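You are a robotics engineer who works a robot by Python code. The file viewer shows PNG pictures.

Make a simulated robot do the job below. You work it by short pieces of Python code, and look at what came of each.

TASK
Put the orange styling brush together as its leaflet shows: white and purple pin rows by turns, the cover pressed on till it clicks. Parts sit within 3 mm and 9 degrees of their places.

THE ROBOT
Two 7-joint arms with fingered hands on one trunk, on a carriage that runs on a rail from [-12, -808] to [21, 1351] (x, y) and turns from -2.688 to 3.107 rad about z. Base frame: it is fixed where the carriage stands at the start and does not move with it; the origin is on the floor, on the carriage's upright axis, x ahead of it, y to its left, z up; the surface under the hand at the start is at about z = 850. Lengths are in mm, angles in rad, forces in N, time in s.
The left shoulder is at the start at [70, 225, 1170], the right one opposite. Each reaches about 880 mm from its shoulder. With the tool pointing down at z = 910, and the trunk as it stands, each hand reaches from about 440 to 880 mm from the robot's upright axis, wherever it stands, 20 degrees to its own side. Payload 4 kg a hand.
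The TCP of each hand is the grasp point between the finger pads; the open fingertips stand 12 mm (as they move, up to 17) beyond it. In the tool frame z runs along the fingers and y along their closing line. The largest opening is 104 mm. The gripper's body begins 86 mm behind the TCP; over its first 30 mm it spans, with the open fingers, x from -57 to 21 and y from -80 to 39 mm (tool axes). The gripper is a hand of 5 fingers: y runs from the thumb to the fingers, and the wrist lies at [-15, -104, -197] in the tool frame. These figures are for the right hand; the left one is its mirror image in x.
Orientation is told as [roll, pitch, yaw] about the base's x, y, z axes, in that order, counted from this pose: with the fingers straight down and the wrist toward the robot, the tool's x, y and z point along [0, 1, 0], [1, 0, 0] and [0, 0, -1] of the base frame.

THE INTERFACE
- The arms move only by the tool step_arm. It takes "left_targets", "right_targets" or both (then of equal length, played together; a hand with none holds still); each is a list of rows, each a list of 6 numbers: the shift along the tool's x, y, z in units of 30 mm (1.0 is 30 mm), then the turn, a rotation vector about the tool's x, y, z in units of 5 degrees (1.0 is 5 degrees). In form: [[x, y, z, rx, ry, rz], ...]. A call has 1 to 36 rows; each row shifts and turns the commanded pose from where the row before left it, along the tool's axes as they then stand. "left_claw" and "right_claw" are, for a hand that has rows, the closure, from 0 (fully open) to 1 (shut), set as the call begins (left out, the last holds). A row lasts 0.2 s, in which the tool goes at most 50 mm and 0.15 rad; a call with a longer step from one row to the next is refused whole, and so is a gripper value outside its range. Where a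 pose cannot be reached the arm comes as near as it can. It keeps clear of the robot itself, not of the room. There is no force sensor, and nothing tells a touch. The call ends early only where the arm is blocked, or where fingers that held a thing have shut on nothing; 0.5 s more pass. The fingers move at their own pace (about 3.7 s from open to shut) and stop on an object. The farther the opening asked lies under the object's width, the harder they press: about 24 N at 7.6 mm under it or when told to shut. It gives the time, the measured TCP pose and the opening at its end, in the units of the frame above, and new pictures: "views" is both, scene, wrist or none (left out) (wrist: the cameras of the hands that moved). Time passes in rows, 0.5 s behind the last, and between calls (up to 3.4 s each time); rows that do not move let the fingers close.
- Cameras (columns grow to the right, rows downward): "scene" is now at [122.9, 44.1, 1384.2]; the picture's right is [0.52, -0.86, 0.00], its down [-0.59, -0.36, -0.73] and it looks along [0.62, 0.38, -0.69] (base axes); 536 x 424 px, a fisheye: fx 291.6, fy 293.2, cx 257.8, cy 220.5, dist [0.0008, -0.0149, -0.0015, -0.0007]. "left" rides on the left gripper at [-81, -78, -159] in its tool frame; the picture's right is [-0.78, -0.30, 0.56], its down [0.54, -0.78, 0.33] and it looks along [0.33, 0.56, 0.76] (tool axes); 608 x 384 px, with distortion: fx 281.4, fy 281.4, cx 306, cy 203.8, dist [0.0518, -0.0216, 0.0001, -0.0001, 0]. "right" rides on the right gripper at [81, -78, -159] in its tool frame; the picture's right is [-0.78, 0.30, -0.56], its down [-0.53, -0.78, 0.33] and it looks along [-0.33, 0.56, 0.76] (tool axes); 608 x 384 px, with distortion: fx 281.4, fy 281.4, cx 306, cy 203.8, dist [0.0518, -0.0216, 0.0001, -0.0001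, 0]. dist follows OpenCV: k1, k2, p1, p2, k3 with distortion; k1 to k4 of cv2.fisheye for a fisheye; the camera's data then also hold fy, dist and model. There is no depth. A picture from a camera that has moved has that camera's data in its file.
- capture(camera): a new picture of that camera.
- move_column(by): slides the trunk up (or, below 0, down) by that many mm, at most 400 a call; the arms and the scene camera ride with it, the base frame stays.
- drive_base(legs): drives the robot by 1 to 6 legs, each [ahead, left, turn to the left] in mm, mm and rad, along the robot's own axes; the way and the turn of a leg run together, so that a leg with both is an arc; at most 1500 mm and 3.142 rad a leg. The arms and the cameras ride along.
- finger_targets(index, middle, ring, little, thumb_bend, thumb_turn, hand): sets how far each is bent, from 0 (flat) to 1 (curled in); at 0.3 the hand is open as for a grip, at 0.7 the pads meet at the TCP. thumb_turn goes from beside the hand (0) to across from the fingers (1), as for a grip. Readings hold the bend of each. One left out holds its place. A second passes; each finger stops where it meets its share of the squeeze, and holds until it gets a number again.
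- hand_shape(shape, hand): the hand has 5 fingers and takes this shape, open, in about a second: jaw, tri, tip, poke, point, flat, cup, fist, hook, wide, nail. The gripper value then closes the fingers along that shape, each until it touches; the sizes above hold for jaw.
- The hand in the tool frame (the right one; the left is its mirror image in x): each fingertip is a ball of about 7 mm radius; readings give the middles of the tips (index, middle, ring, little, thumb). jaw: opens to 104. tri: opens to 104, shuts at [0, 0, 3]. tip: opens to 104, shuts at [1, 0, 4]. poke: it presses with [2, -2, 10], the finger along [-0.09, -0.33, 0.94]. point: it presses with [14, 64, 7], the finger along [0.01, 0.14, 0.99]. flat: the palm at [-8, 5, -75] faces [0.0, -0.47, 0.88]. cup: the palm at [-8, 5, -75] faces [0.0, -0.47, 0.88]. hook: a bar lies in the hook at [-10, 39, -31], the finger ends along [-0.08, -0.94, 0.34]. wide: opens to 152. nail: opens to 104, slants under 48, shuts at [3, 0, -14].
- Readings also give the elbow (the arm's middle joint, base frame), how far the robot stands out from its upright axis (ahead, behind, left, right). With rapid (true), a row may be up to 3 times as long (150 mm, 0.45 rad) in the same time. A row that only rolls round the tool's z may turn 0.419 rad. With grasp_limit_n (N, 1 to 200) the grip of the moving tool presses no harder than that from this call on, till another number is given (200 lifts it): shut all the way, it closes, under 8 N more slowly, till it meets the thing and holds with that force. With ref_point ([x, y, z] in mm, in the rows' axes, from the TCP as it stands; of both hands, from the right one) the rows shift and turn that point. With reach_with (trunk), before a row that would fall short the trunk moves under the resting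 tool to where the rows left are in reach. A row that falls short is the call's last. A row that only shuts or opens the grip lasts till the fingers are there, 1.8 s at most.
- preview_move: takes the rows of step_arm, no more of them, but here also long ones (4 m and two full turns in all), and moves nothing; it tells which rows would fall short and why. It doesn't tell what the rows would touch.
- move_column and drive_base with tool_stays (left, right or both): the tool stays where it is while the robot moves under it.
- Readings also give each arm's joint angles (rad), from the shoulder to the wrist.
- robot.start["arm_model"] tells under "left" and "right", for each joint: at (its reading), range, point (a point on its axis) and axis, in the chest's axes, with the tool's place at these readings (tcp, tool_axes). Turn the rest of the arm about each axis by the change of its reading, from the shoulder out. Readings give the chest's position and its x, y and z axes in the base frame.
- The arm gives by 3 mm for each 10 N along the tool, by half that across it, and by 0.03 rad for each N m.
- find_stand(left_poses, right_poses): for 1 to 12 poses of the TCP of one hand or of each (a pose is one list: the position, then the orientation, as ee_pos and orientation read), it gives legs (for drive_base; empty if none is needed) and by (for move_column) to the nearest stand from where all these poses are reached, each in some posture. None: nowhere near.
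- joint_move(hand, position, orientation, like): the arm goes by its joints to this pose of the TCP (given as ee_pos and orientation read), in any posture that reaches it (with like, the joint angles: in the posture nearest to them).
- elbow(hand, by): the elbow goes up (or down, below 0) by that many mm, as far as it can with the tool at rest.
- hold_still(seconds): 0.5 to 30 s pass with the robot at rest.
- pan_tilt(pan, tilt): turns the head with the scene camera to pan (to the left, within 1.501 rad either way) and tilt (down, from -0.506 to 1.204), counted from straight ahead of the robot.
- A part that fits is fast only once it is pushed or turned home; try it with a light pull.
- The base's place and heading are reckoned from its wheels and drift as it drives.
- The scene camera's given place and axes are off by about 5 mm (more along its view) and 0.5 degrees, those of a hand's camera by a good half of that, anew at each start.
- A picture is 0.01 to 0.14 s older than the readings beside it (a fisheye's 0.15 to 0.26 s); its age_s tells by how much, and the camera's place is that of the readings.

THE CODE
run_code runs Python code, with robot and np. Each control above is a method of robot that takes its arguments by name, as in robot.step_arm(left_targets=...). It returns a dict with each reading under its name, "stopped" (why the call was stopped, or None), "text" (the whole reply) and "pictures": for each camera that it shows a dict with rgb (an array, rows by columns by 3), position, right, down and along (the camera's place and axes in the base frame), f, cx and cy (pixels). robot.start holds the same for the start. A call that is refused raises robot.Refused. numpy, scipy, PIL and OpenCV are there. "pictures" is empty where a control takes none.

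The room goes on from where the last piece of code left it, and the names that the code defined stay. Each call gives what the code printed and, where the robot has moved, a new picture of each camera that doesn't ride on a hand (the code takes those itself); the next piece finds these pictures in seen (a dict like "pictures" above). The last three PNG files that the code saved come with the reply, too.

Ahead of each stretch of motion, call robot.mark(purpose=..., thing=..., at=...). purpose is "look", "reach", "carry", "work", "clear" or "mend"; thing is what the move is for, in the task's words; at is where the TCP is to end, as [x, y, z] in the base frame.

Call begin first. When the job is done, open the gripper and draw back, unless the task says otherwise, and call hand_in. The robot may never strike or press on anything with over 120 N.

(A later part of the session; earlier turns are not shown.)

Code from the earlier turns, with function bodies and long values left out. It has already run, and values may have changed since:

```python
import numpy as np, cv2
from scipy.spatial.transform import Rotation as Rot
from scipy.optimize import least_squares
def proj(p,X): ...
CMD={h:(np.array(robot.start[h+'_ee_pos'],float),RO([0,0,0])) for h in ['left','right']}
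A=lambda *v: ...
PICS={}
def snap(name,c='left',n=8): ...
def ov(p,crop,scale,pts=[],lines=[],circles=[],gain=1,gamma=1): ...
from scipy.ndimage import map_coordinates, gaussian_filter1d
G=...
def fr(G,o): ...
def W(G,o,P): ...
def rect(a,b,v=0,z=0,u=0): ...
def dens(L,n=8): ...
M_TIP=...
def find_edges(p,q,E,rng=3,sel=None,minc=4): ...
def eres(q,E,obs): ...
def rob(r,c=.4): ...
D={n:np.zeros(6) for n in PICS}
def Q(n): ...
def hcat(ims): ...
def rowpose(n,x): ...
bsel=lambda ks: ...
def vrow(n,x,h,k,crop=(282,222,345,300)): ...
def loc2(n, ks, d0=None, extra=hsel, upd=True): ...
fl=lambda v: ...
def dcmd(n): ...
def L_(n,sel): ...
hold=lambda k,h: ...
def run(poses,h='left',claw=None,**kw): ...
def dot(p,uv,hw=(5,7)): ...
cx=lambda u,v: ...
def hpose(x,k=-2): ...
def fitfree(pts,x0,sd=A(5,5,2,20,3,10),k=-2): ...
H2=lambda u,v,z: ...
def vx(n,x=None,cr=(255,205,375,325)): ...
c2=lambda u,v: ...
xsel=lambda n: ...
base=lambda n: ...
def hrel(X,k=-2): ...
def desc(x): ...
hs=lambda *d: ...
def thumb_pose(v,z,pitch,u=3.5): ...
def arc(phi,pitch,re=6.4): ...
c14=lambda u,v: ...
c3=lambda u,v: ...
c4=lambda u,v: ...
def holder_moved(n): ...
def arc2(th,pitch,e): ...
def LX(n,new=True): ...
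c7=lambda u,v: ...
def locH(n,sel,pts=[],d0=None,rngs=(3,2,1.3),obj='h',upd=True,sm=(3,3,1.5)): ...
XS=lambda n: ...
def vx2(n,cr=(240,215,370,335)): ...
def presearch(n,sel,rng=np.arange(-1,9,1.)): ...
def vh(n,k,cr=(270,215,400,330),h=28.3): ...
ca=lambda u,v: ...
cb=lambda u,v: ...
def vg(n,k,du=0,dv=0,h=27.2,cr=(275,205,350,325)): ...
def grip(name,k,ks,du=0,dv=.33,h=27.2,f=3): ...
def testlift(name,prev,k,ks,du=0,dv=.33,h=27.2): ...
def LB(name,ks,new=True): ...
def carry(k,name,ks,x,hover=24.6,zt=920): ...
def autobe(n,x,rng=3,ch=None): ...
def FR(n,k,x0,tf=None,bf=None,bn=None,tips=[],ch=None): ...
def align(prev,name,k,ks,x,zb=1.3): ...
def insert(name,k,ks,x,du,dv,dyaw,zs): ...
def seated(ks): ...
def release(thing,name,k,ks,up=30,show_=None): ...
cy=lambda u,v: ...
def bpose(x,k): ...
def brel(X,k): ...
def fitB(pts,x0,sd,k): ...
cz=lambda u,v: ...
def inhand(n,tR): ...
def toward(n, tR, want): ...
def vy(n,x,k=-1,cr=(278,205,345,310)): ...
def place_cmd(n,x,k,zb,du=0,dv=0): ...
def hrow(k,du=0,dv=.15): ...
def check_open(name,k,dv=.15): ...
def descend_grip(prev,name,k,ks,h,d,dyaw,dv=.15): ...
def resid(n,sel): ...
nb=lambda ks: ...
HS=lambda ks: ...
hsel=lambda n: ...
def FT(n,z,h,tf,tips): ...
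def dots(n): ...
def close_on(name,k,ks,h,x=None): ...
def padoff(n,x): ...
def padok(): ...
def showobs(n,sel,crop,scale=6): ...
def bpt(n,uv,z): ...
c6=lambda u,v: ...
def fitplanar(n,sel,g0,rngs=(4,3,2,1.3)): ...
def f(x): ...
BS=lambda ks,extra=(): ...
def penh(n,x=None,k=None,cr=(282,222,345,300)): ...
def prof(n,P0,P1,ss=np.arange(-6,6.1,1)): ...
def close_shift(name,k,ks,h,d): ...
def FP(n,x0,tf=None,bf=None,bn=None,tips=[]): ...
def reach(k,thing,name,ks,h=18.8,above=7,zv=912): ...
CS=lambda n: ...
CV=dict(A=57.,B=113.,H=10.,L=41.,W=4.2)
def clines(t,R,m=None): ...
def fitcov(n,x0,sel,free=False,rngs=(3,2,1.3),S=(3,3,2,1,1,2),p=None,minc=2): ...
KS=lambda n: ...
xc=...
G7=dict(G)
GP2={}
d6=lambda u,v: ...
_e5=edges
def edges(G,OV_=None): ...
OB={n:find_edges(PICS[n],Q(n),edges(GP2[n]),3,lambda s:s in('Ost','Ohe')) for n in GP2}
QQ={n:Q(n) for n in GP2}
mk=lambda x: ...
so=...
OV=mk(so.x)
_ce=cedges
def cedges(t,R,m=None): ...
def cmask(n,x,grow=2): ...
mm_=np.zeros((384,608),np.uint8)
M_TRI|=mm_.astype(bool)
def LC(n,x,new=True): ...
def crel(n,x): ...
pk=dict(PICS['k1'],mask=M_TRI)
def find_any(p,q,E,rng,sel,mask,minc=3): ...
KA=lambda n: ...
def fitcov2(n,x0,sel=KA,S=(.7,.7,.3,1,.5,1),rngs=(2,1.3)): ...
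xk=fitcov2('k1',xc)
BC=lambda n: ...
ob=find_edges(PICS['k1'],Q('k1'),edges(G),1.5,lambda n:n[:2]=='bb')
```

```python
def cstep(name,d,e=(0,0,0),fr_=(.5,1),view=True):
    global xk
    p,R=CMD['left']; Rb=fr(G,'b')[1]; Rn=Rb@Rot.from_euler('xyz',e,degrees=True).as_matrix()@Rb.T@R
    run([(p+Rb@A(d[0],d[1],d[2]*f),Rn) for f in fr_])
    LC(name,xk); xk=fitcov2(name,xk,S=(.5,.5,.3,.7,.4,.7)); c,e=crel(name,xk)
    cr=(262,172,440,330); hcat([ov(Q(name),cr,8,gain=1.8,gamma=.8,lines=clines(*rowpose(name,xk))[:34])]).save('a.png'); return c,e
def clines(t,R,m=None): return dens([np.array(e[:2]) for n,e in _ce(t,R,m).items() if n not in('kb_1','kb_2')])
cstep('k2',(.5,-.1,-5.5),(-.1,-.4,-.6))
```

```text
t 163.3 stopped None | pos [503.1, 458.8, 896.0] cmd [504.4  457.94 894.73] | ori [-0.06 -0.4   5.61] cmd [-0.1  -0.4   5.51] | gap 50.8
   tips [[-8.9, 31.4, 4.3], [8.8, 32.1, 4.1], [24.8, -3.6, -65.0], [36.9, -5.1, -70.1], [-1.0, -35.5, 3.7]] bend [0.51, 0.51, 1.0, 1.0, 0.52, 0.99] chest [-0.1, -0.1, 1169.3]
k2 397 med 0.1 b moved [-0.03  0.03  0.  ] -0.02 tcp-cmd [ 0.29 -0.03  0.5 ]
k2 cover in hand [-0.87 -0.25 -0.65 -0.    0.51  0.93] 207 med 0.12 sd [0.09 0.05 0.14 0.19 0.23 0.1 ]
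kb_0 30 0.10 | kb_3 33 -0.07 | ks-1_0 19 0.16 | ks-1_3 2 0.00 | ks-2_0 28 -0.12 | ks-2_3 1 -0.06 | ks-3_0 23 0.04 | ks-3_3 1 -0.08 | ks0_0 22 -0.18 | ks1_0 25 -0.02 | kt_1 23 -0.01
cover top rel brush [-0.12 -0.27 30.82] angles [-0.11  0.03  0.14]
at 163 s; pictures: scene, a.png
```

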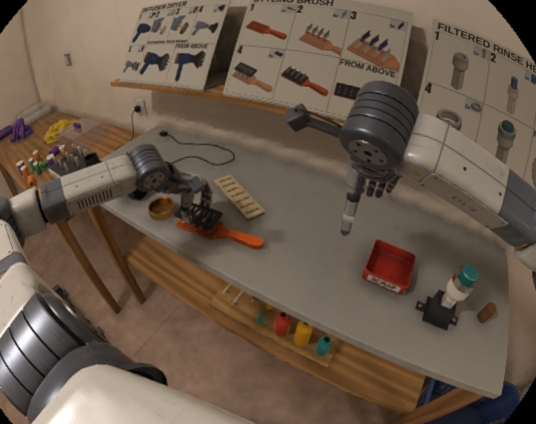

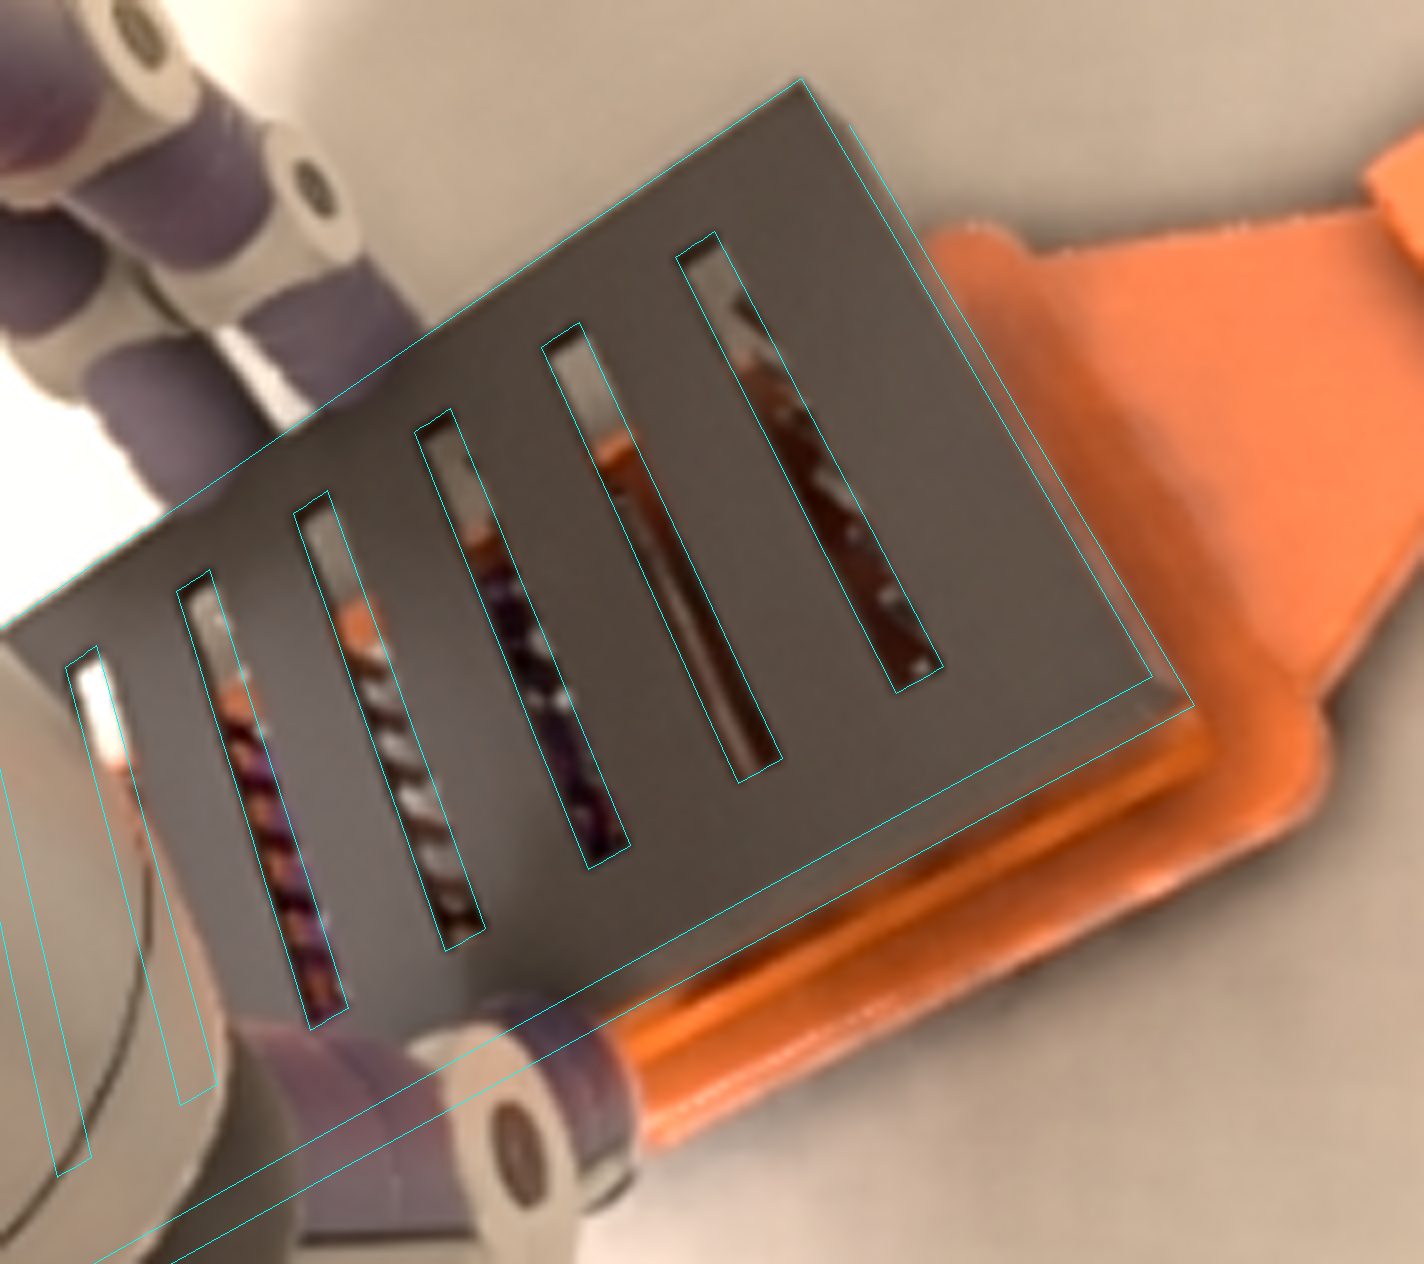

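```python
cstep('k3',(.05,.1,-6.5),(0,0,-.05),fr_=(.3,.65,1))
```

```text
t 164.2 stopped None | pos [504.1, 457.9, 888.5] cmd [504.44 458.04 888.23] | ori [-0.06 -0.4   5.61] cmd [-0.1  -0.4   5.46] | gap 51.2
   tips [[-8.9, 31.4, 4.3], [8.8, 32.1, 4.1], [24.8, -3.6, -65.0], [36.9, -5.1, -70.1], [-1.0, -35.5, 3.7]] bend [0.51, 0.51, 1.0, 1.0, 0.51, 1.0] chest [-0.0, -0.1, 1169.3]
k3 406 med 0.1 b moved [-0.    0.06  0.  ] -0.01 tcp-cmd [ 0.86 -0.7  -0.11]
k3 cover in hand [-1.29 -0.09 -0.37 -0.16  0.29  0.38] 203 med 0.14 sd [0.09 0.05 0.14 0.2  0.23 0.11]
kb_0 38 0.06 | kb_3 32 -0.15 | ks-1_0 14 -0.03 | ks-1_3 2 0.29 | ks-2_0 24 -0.08 | ks-2_3 2 0.39 | ks-3_0 24 0.04 | ks-3_3 2 0.14 | ks0_0 26 -0.09 | ks0_3 2 0.90 | ks1_0 14 0.20 | kt_1 23 -0.12
cover top rel brush [-0.   -0.81 23.97] angles [-0.29 -0.13 -0.43]
at 164 s; pictures: scene, a.png
```

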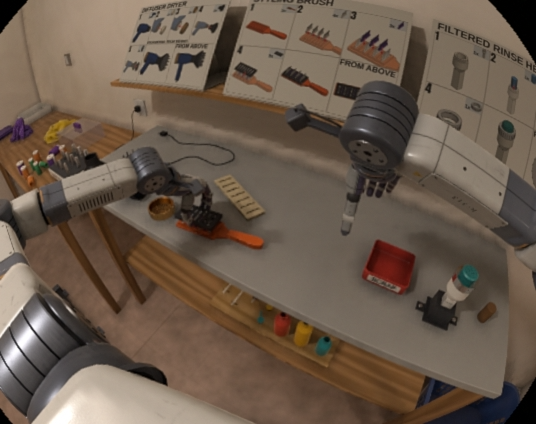

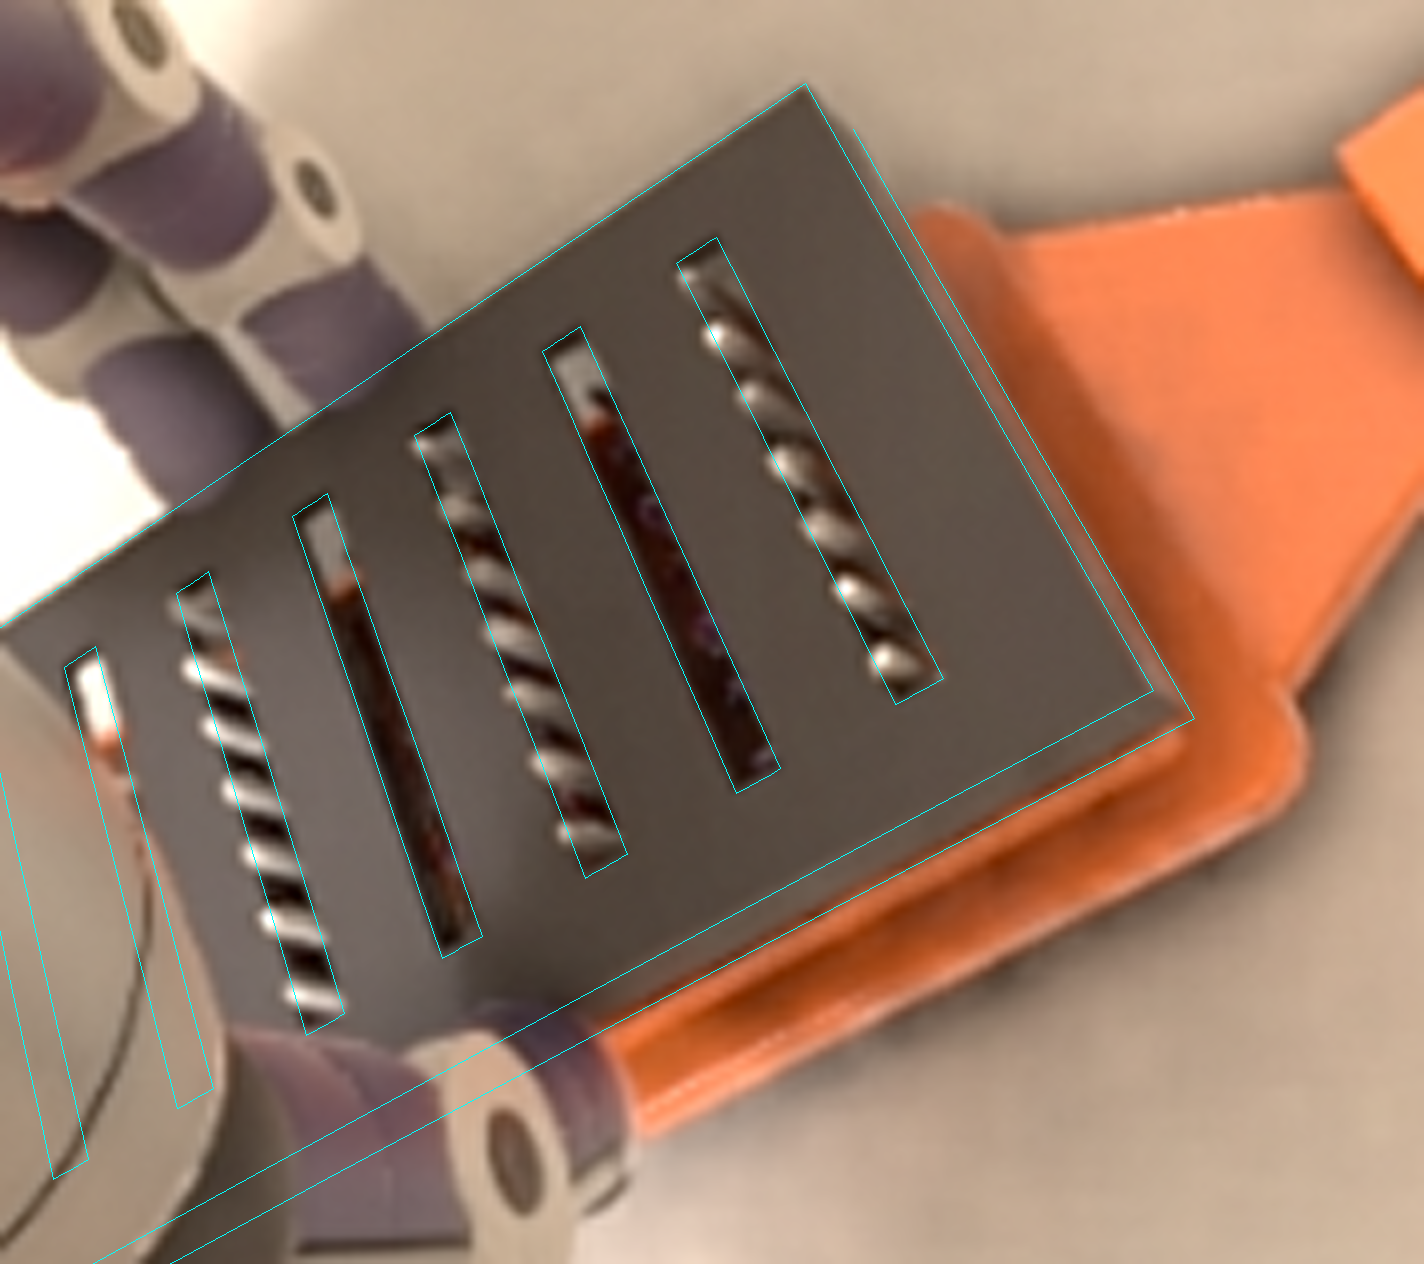

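```python
cstep('k4',(0,.5,-9.5),(.1,0,.3),fr_=(.15,.4,.7,1))
```

```text
t 165.3 stopped None | pos [504.6, 459.1, 878.8] cmd [504.38 458.54 878.73] | ori [ 0.06 -0.4   5.61] cmd [ 0.   -0.4   5.76] | gap 51.2
   tips [[-8.9, 31.4, 4.3], [8.8, 32.1, 4.1], [24.8, -3.6, -65.0], [36.9, -5.1, -70.1], [-1.0, -35.5, 3.7]] bend [0.51, 0.51, 1.0, 1.0, 0.51, 1.0] chest [-0.1, -0.0, 1169.3]
k4 413 med 0.1 b moved [-0.03 -0.12  0.  ] 0.09 tcp-cmd [ 1.71 -0.5   0.84]
k4 cover in hand [-1.99 -0.12 -0.38 -1.3  -0.62  0.14] 201 med 0.18 sd [0.09 0.05 0.14 0.21 0.26 0.12]
kb_0 39 0.08 | kb_3 31 -0.09 | ks-1_0 19 0.13 | ks-1_3 1 0.75 | ks-2_0 28 -0.25 | ks-3_0 13 0.63 | ks-3_3 1 1.00 | ks0_0 26 -0.10 | ks1_0 19 -0.10 | kt_1 24 -0.27
cover top rel brush [ 0.19 -0.11 15.42] angles [-1.36 -1.06 -0.65]
at 165 s; pictures: scene, a.png
```

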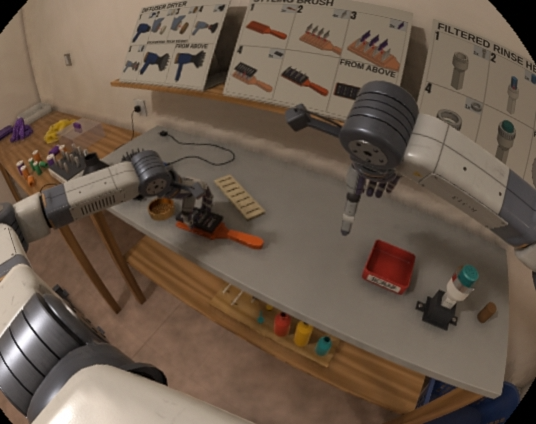

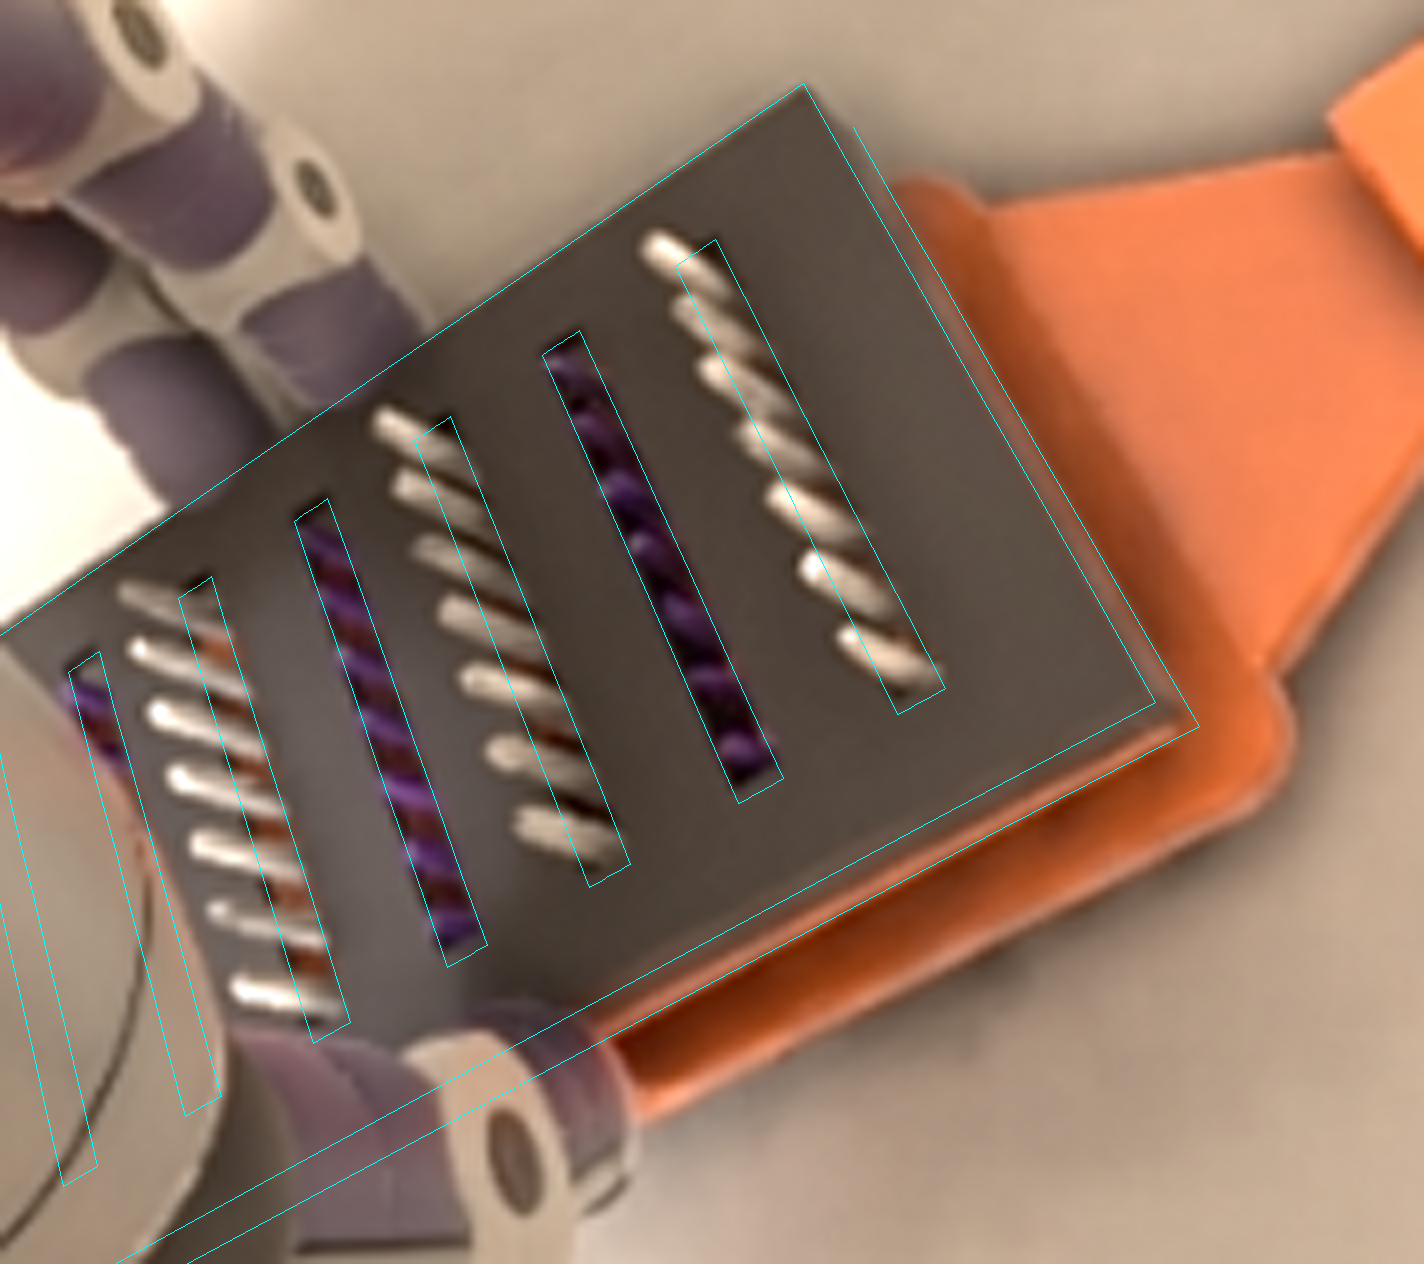

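```python
KB=lambda n:n[:4] in('ks-2','ks0_') or n in('kt_1','kt_0','kt_3')
x_=A(-1.29,-.09,-.5,0,.3,.4)
a=fitcov2('k3',x_,lambda n:(KB(n) and n[-2:]!='_2' and n not in('kt_3','ks-2_1','ks0_1')),S=(.7,.7,.2,.5,.3,1))
b=fitcov2('k4',x_,KB,S=(.7,.7,.2,.5,.3,1)); crel('k4',b)
cr=(262,172,440,330); ov(Q('k4'),cr,8,gain=2.5,gamma=.8,lines=clines(*rowpose('k4',b))).save('a.png')
hcat([ov(Q(n),(350,175,425,285),8,gain=2.2,gamma=.8) for n in('k2','k3','k4')]).save('b.png')
```

```text
k3 cover in hand [-0.85 -0.08 -0.51  0.03  0.32  0.14] 112 med 0.09 sd [0.15 0.07 0.15 0.27 0.24 0.14]
ks-2_0 26 0.09 | ks-2_3 2 -0.01 | ks0_0 25 -0.00 | ks0_3 2 0.26 | kt_0 34 -0.01 | kt_1 23 -0.00
k4 cover in hand [-0.86 -0.   -0.4   0.19  0.53  0.3 ] 180 med 0.13 sd [0.11 0.06 0.13 0.24 0.2  0.12]
ks-2_0 26 -0.05 | ks-2_1 2 -0.14 | ks-2_2 25 -0.21 | ks-2_3 2 -0.11 | ks0_0 25 -0.22 | ks0_2 21 -0.25 | ks0_3 2 -0.20 | kt_0 35 -0.07 | kt_1 23 0.01 | kt_3 19 0.08
cover top rel brush [ 1.32 -0.01 15.4 ] angles [ 0.13  0.1  -0.49]
at 165 s; pictures: a.png, b.png
```

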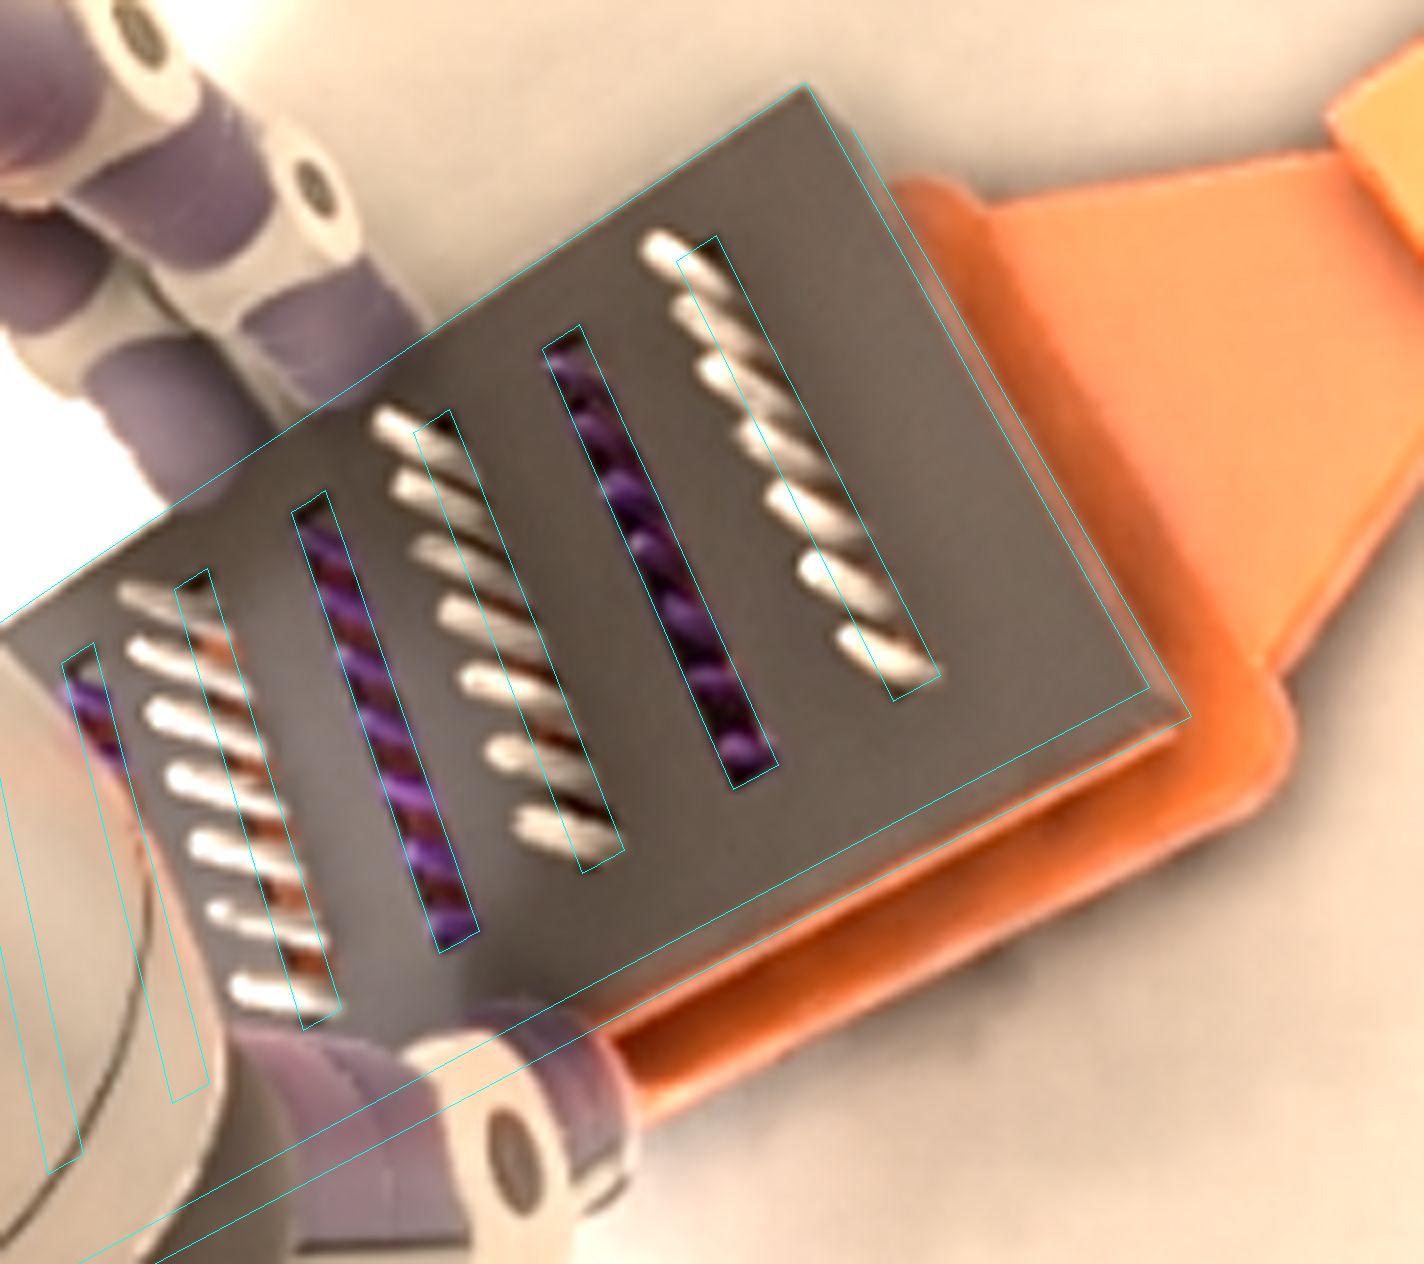

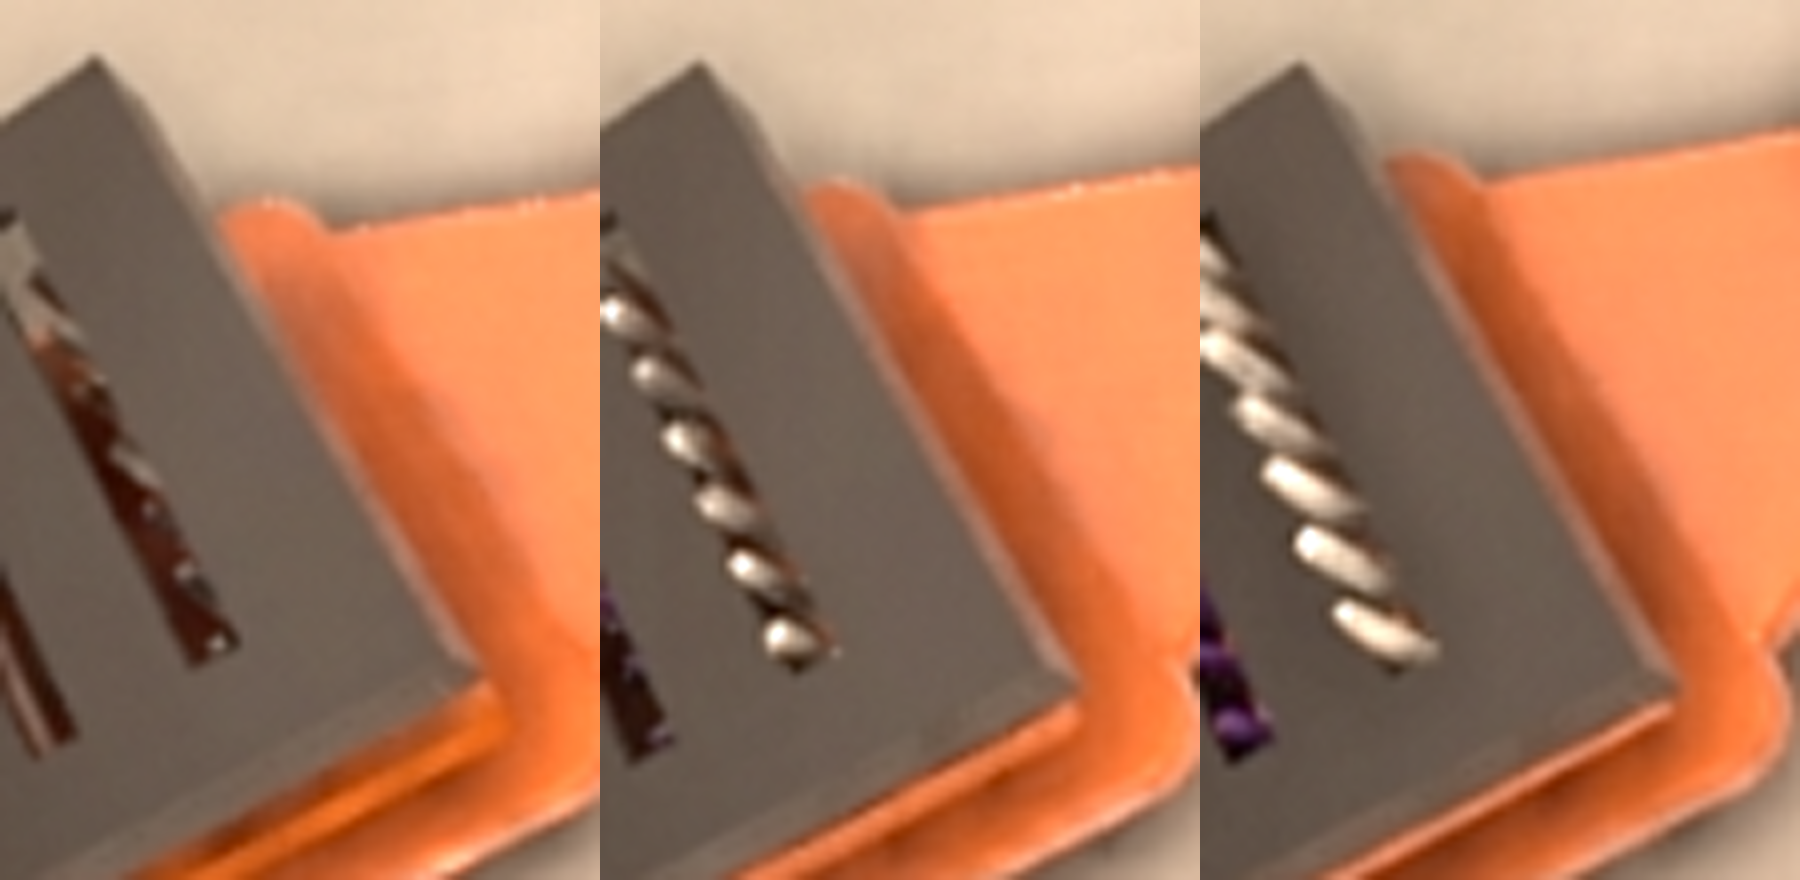

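```python
xk=b.copy()
def cstep(name,d,e=(0,0,0),fr_=(.5,1),sel=None,**kw):
    global xk
    p,R=CMD['left']; Rb=fr(G,'b')[1]; Rn=Rb@Rot.from_euler('xyz',e,degrees=True).as_matrix()@Rb.T@R
    run([(p+Rb@A(d[0],d[1],d[2]*f),Rn) for f in fr_],**kw)
    LC(name,xk); xk=fitcov2(name,xk,sel or KB,S=(.5,.5,.25,.5,.3,.7)); c,e=crel(name,xk)
    cr=(262,172,440,330); ov(Q(name),cr,8,gain=2.2,gamma=.8,lines=clines(*rowpose(name,xk))).save('a.png'); return c,e
cstep('k5',(-.9,0,-3.5),(0,0,.35))
```

```text
t 165.9 stopped None | pos [504.1, 458.2, 877.1] cmd [503.49 458.44 875.23] | ori [ 0.06 -0.34  6.13] cmd [ 0.   -0.4   6.11] | gap 51.2
   tips [[-8.9, 31.4, 4.3], [8.8, 32.1, 4.1], [24.8, -3.6, -65.0], [36.9, -5.1, -70.1], [-1.0, -35.5, 3.7]] bend [0.51, 0.51, 1.0, 1.0, 0.51, 1.0] chest [-0.1, -0.1, 1169.3]
k5 413 med 0.1 b moved [-0.14  0.12  0.  ] -0.01 tcp-cmd [ 1.55 -0.9   0.66]
k5 cover in hand [-0.84 -0.08 -0.4   0.18  0.53  0.23] 177 med 0.13 sd [0.11 0.07 0.15 0.24 0.2  0.12]
ks-2_0 28 -0.10 | ks-2_1 2 -0.13 | ks-2_2 22 -0.29 | ks-2_3 2 -0.13 | ks0_0 24 -0.09 | ks0_2 22 -0.16 | ks0_3 2 -0.20 | kt_0 32 0.05 | kt_1 22 0.01 | kt_3 21 0.01
cover top rel brush [ 0.38 -0.59 11.72] angles [ 0.04  0.05 -0.1 ]
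at 166 s; pictures: scene, a.png
```

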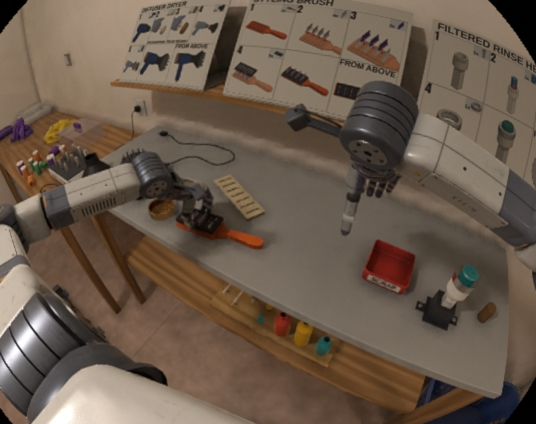

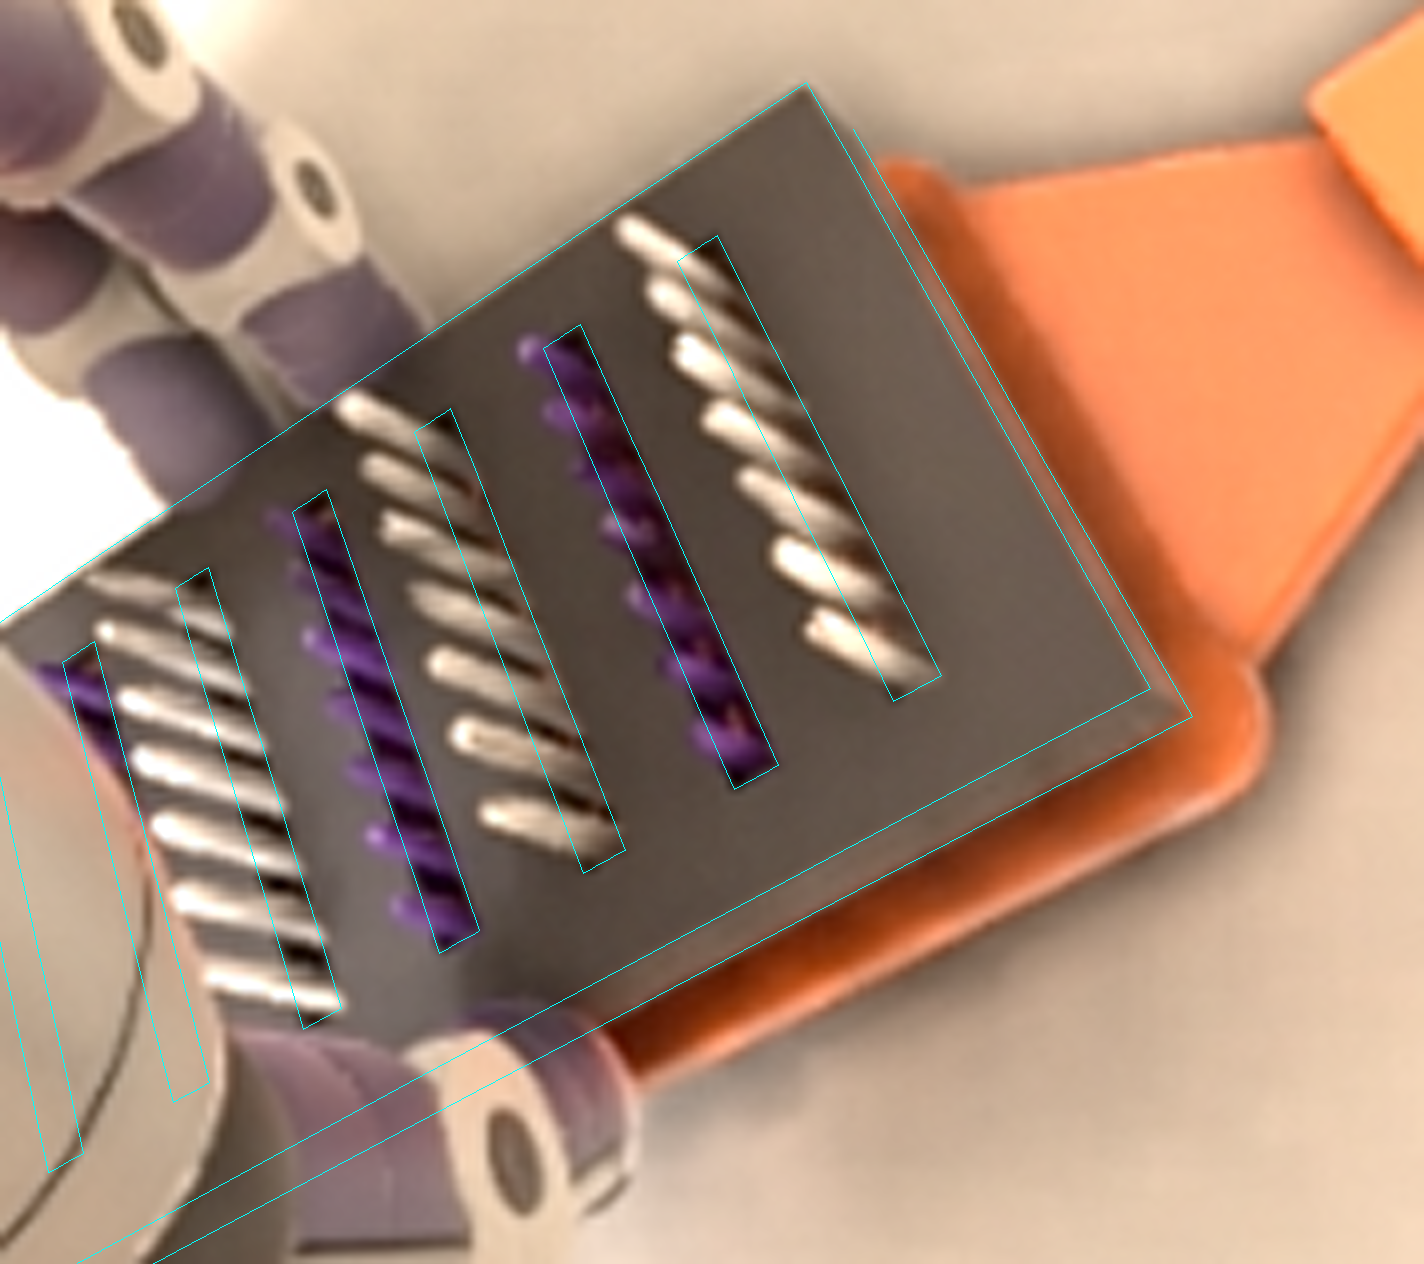

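```python
cstep('k6',(-.2,.35,-3.9),(0,0,.05),fr_=(.15,.55,1))
```

```text
t 166.8 stopped None | pos [502.9, 458.6, 872.6] cmd [503.25 458.76 871.33] | ori [ 0.06 -0.34  6.13] cmd [ 0.   -0.4   6.16] | gap 51.2
   tips [[-8.9, 31.4, 4.3], [8.8, 32.1, 4.1], [24.8, -3.6, -65.0], [36.9, -5.1, -70.1], [-1.0, -35.5, 3.7]] bend [0.51, 0.51, 1.0, 1.0, 0.51, 1.0] chest [-0.1, -0.1, 1169.3]
k6 422 med 0.1 b moved [ 0.03 -0.12  0.  ] 0.01 tcp-cmd [ 1.35 -0.48  0.5 ]
k6 cover in hand [-0.8  -0.1  -0.41  0.32  0.55  0.26] 156 med 0.16 sd [0.11 0.07 0.15 0.25 0.2  0.12]
ks-2_0 24 -0.09 | ks-2_1 1 -0.24 | ks-2_2 17 -0.12 | ks-2_3 2 -0.22 | ks0_0 16 -0.08 | ks0_2 21 -0.18 | ks0_3 2 -0.15 | kt_0 31 0.06 | kt_1 22 -0.02 | kt_3 20 0.06
cover top rel brush [0.04 0.3  7.65] angles [ 0.23  0.07 -0.06]
at 167 s; pictures: scene, a.png
```

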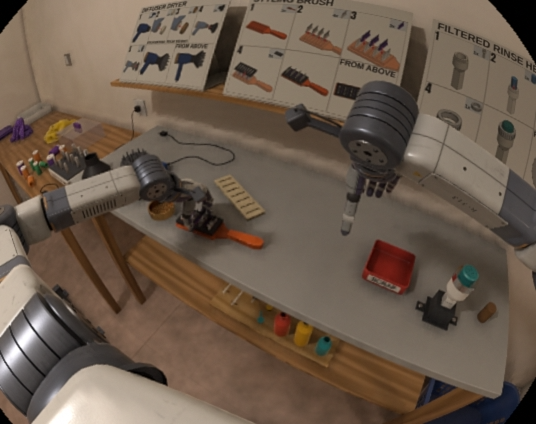

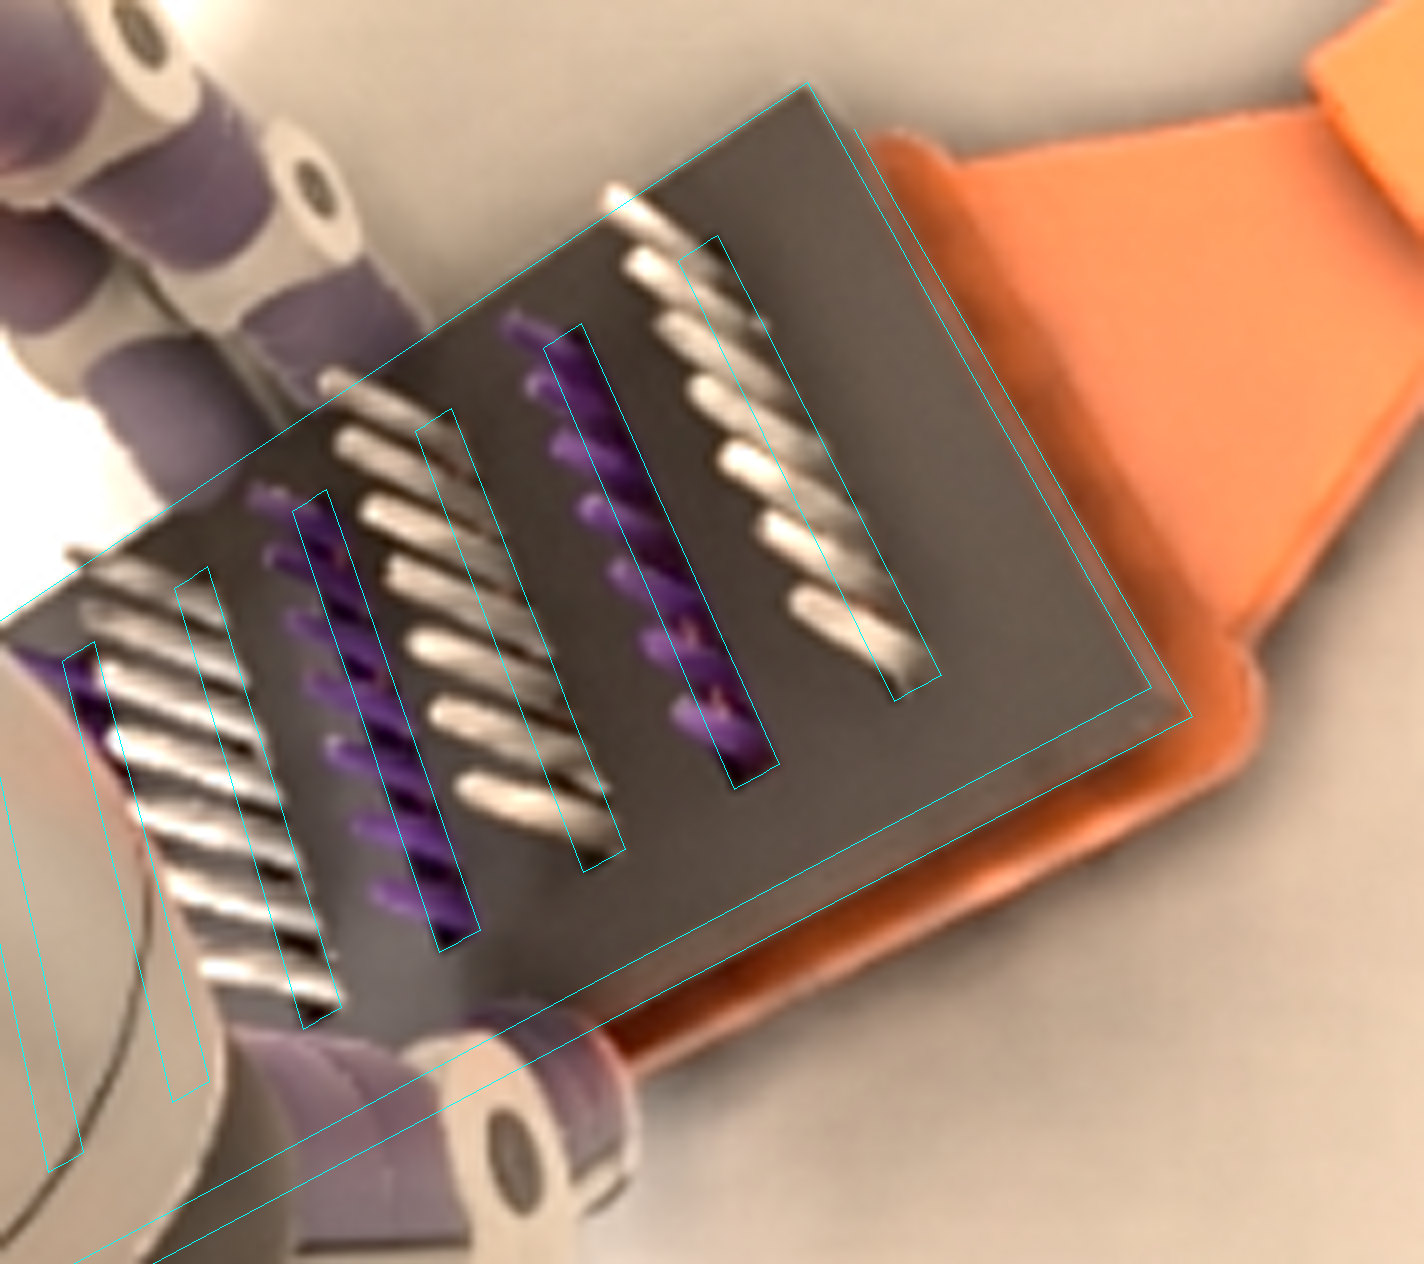

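```python
robot.mark(purpose='work',thing='cover',at=fl(W(G,'b',[0,0,2.5])))
cstep('k7',(0,-.05,-7.5),(0,0,0),fr_=(.15,.4,.7,1),claw=1.0,grasp_limit_n=20)
```

```text
t 167.9 stopped None | pos [502.8, 458.8, 867.5] cmd [503.26 458.71 863.83] | ori [ 0.06 -0.63  6.13] cmd [ 0.   -0.4   6.16] | gap 48.4
   tips [[-9.0, 31.1, 4.8], [8.8, 32.1, 4.1], [24.8, -3.6, -65.0], [36.9, -5.1, -70.1], [-0.5, -34.5, 3.5]] bend [0.51, 0.51, 1.0, 1.0, 0.53, 1.0] chest [-1.4, 0.2, 1170.3]
k7 415 med 0.13 b moved [-0.28  0.57  0.  ] -0.04 tcp-cmd [ 1.41 -0.42  3.42]
k7 cover in hand [-0.87  0.04 -0.08  0.19  0.67 -0.18] 140 med 0.17 sd [0.12 0.08 0.17 0.26 0.21 0.13]
ks-2_0 28 0.08 | ks-2_1 2 -0.07 | ks-2_2 14 0.20 | ks-2_3 2 -0.23 | ks0_0 17 -0.04 | ks0_2 16 -0.55 | ks0_3 2 -0.28 | kt_0 22 -0.42 | kt_1 22 -0.02 | kt_3 15 0.02
cover top rel brush [ 0.32 -0.13  3.4 ] angles [ 0.18  0.04 -0.46]
at 168 s; pictures: scene, a.png
```

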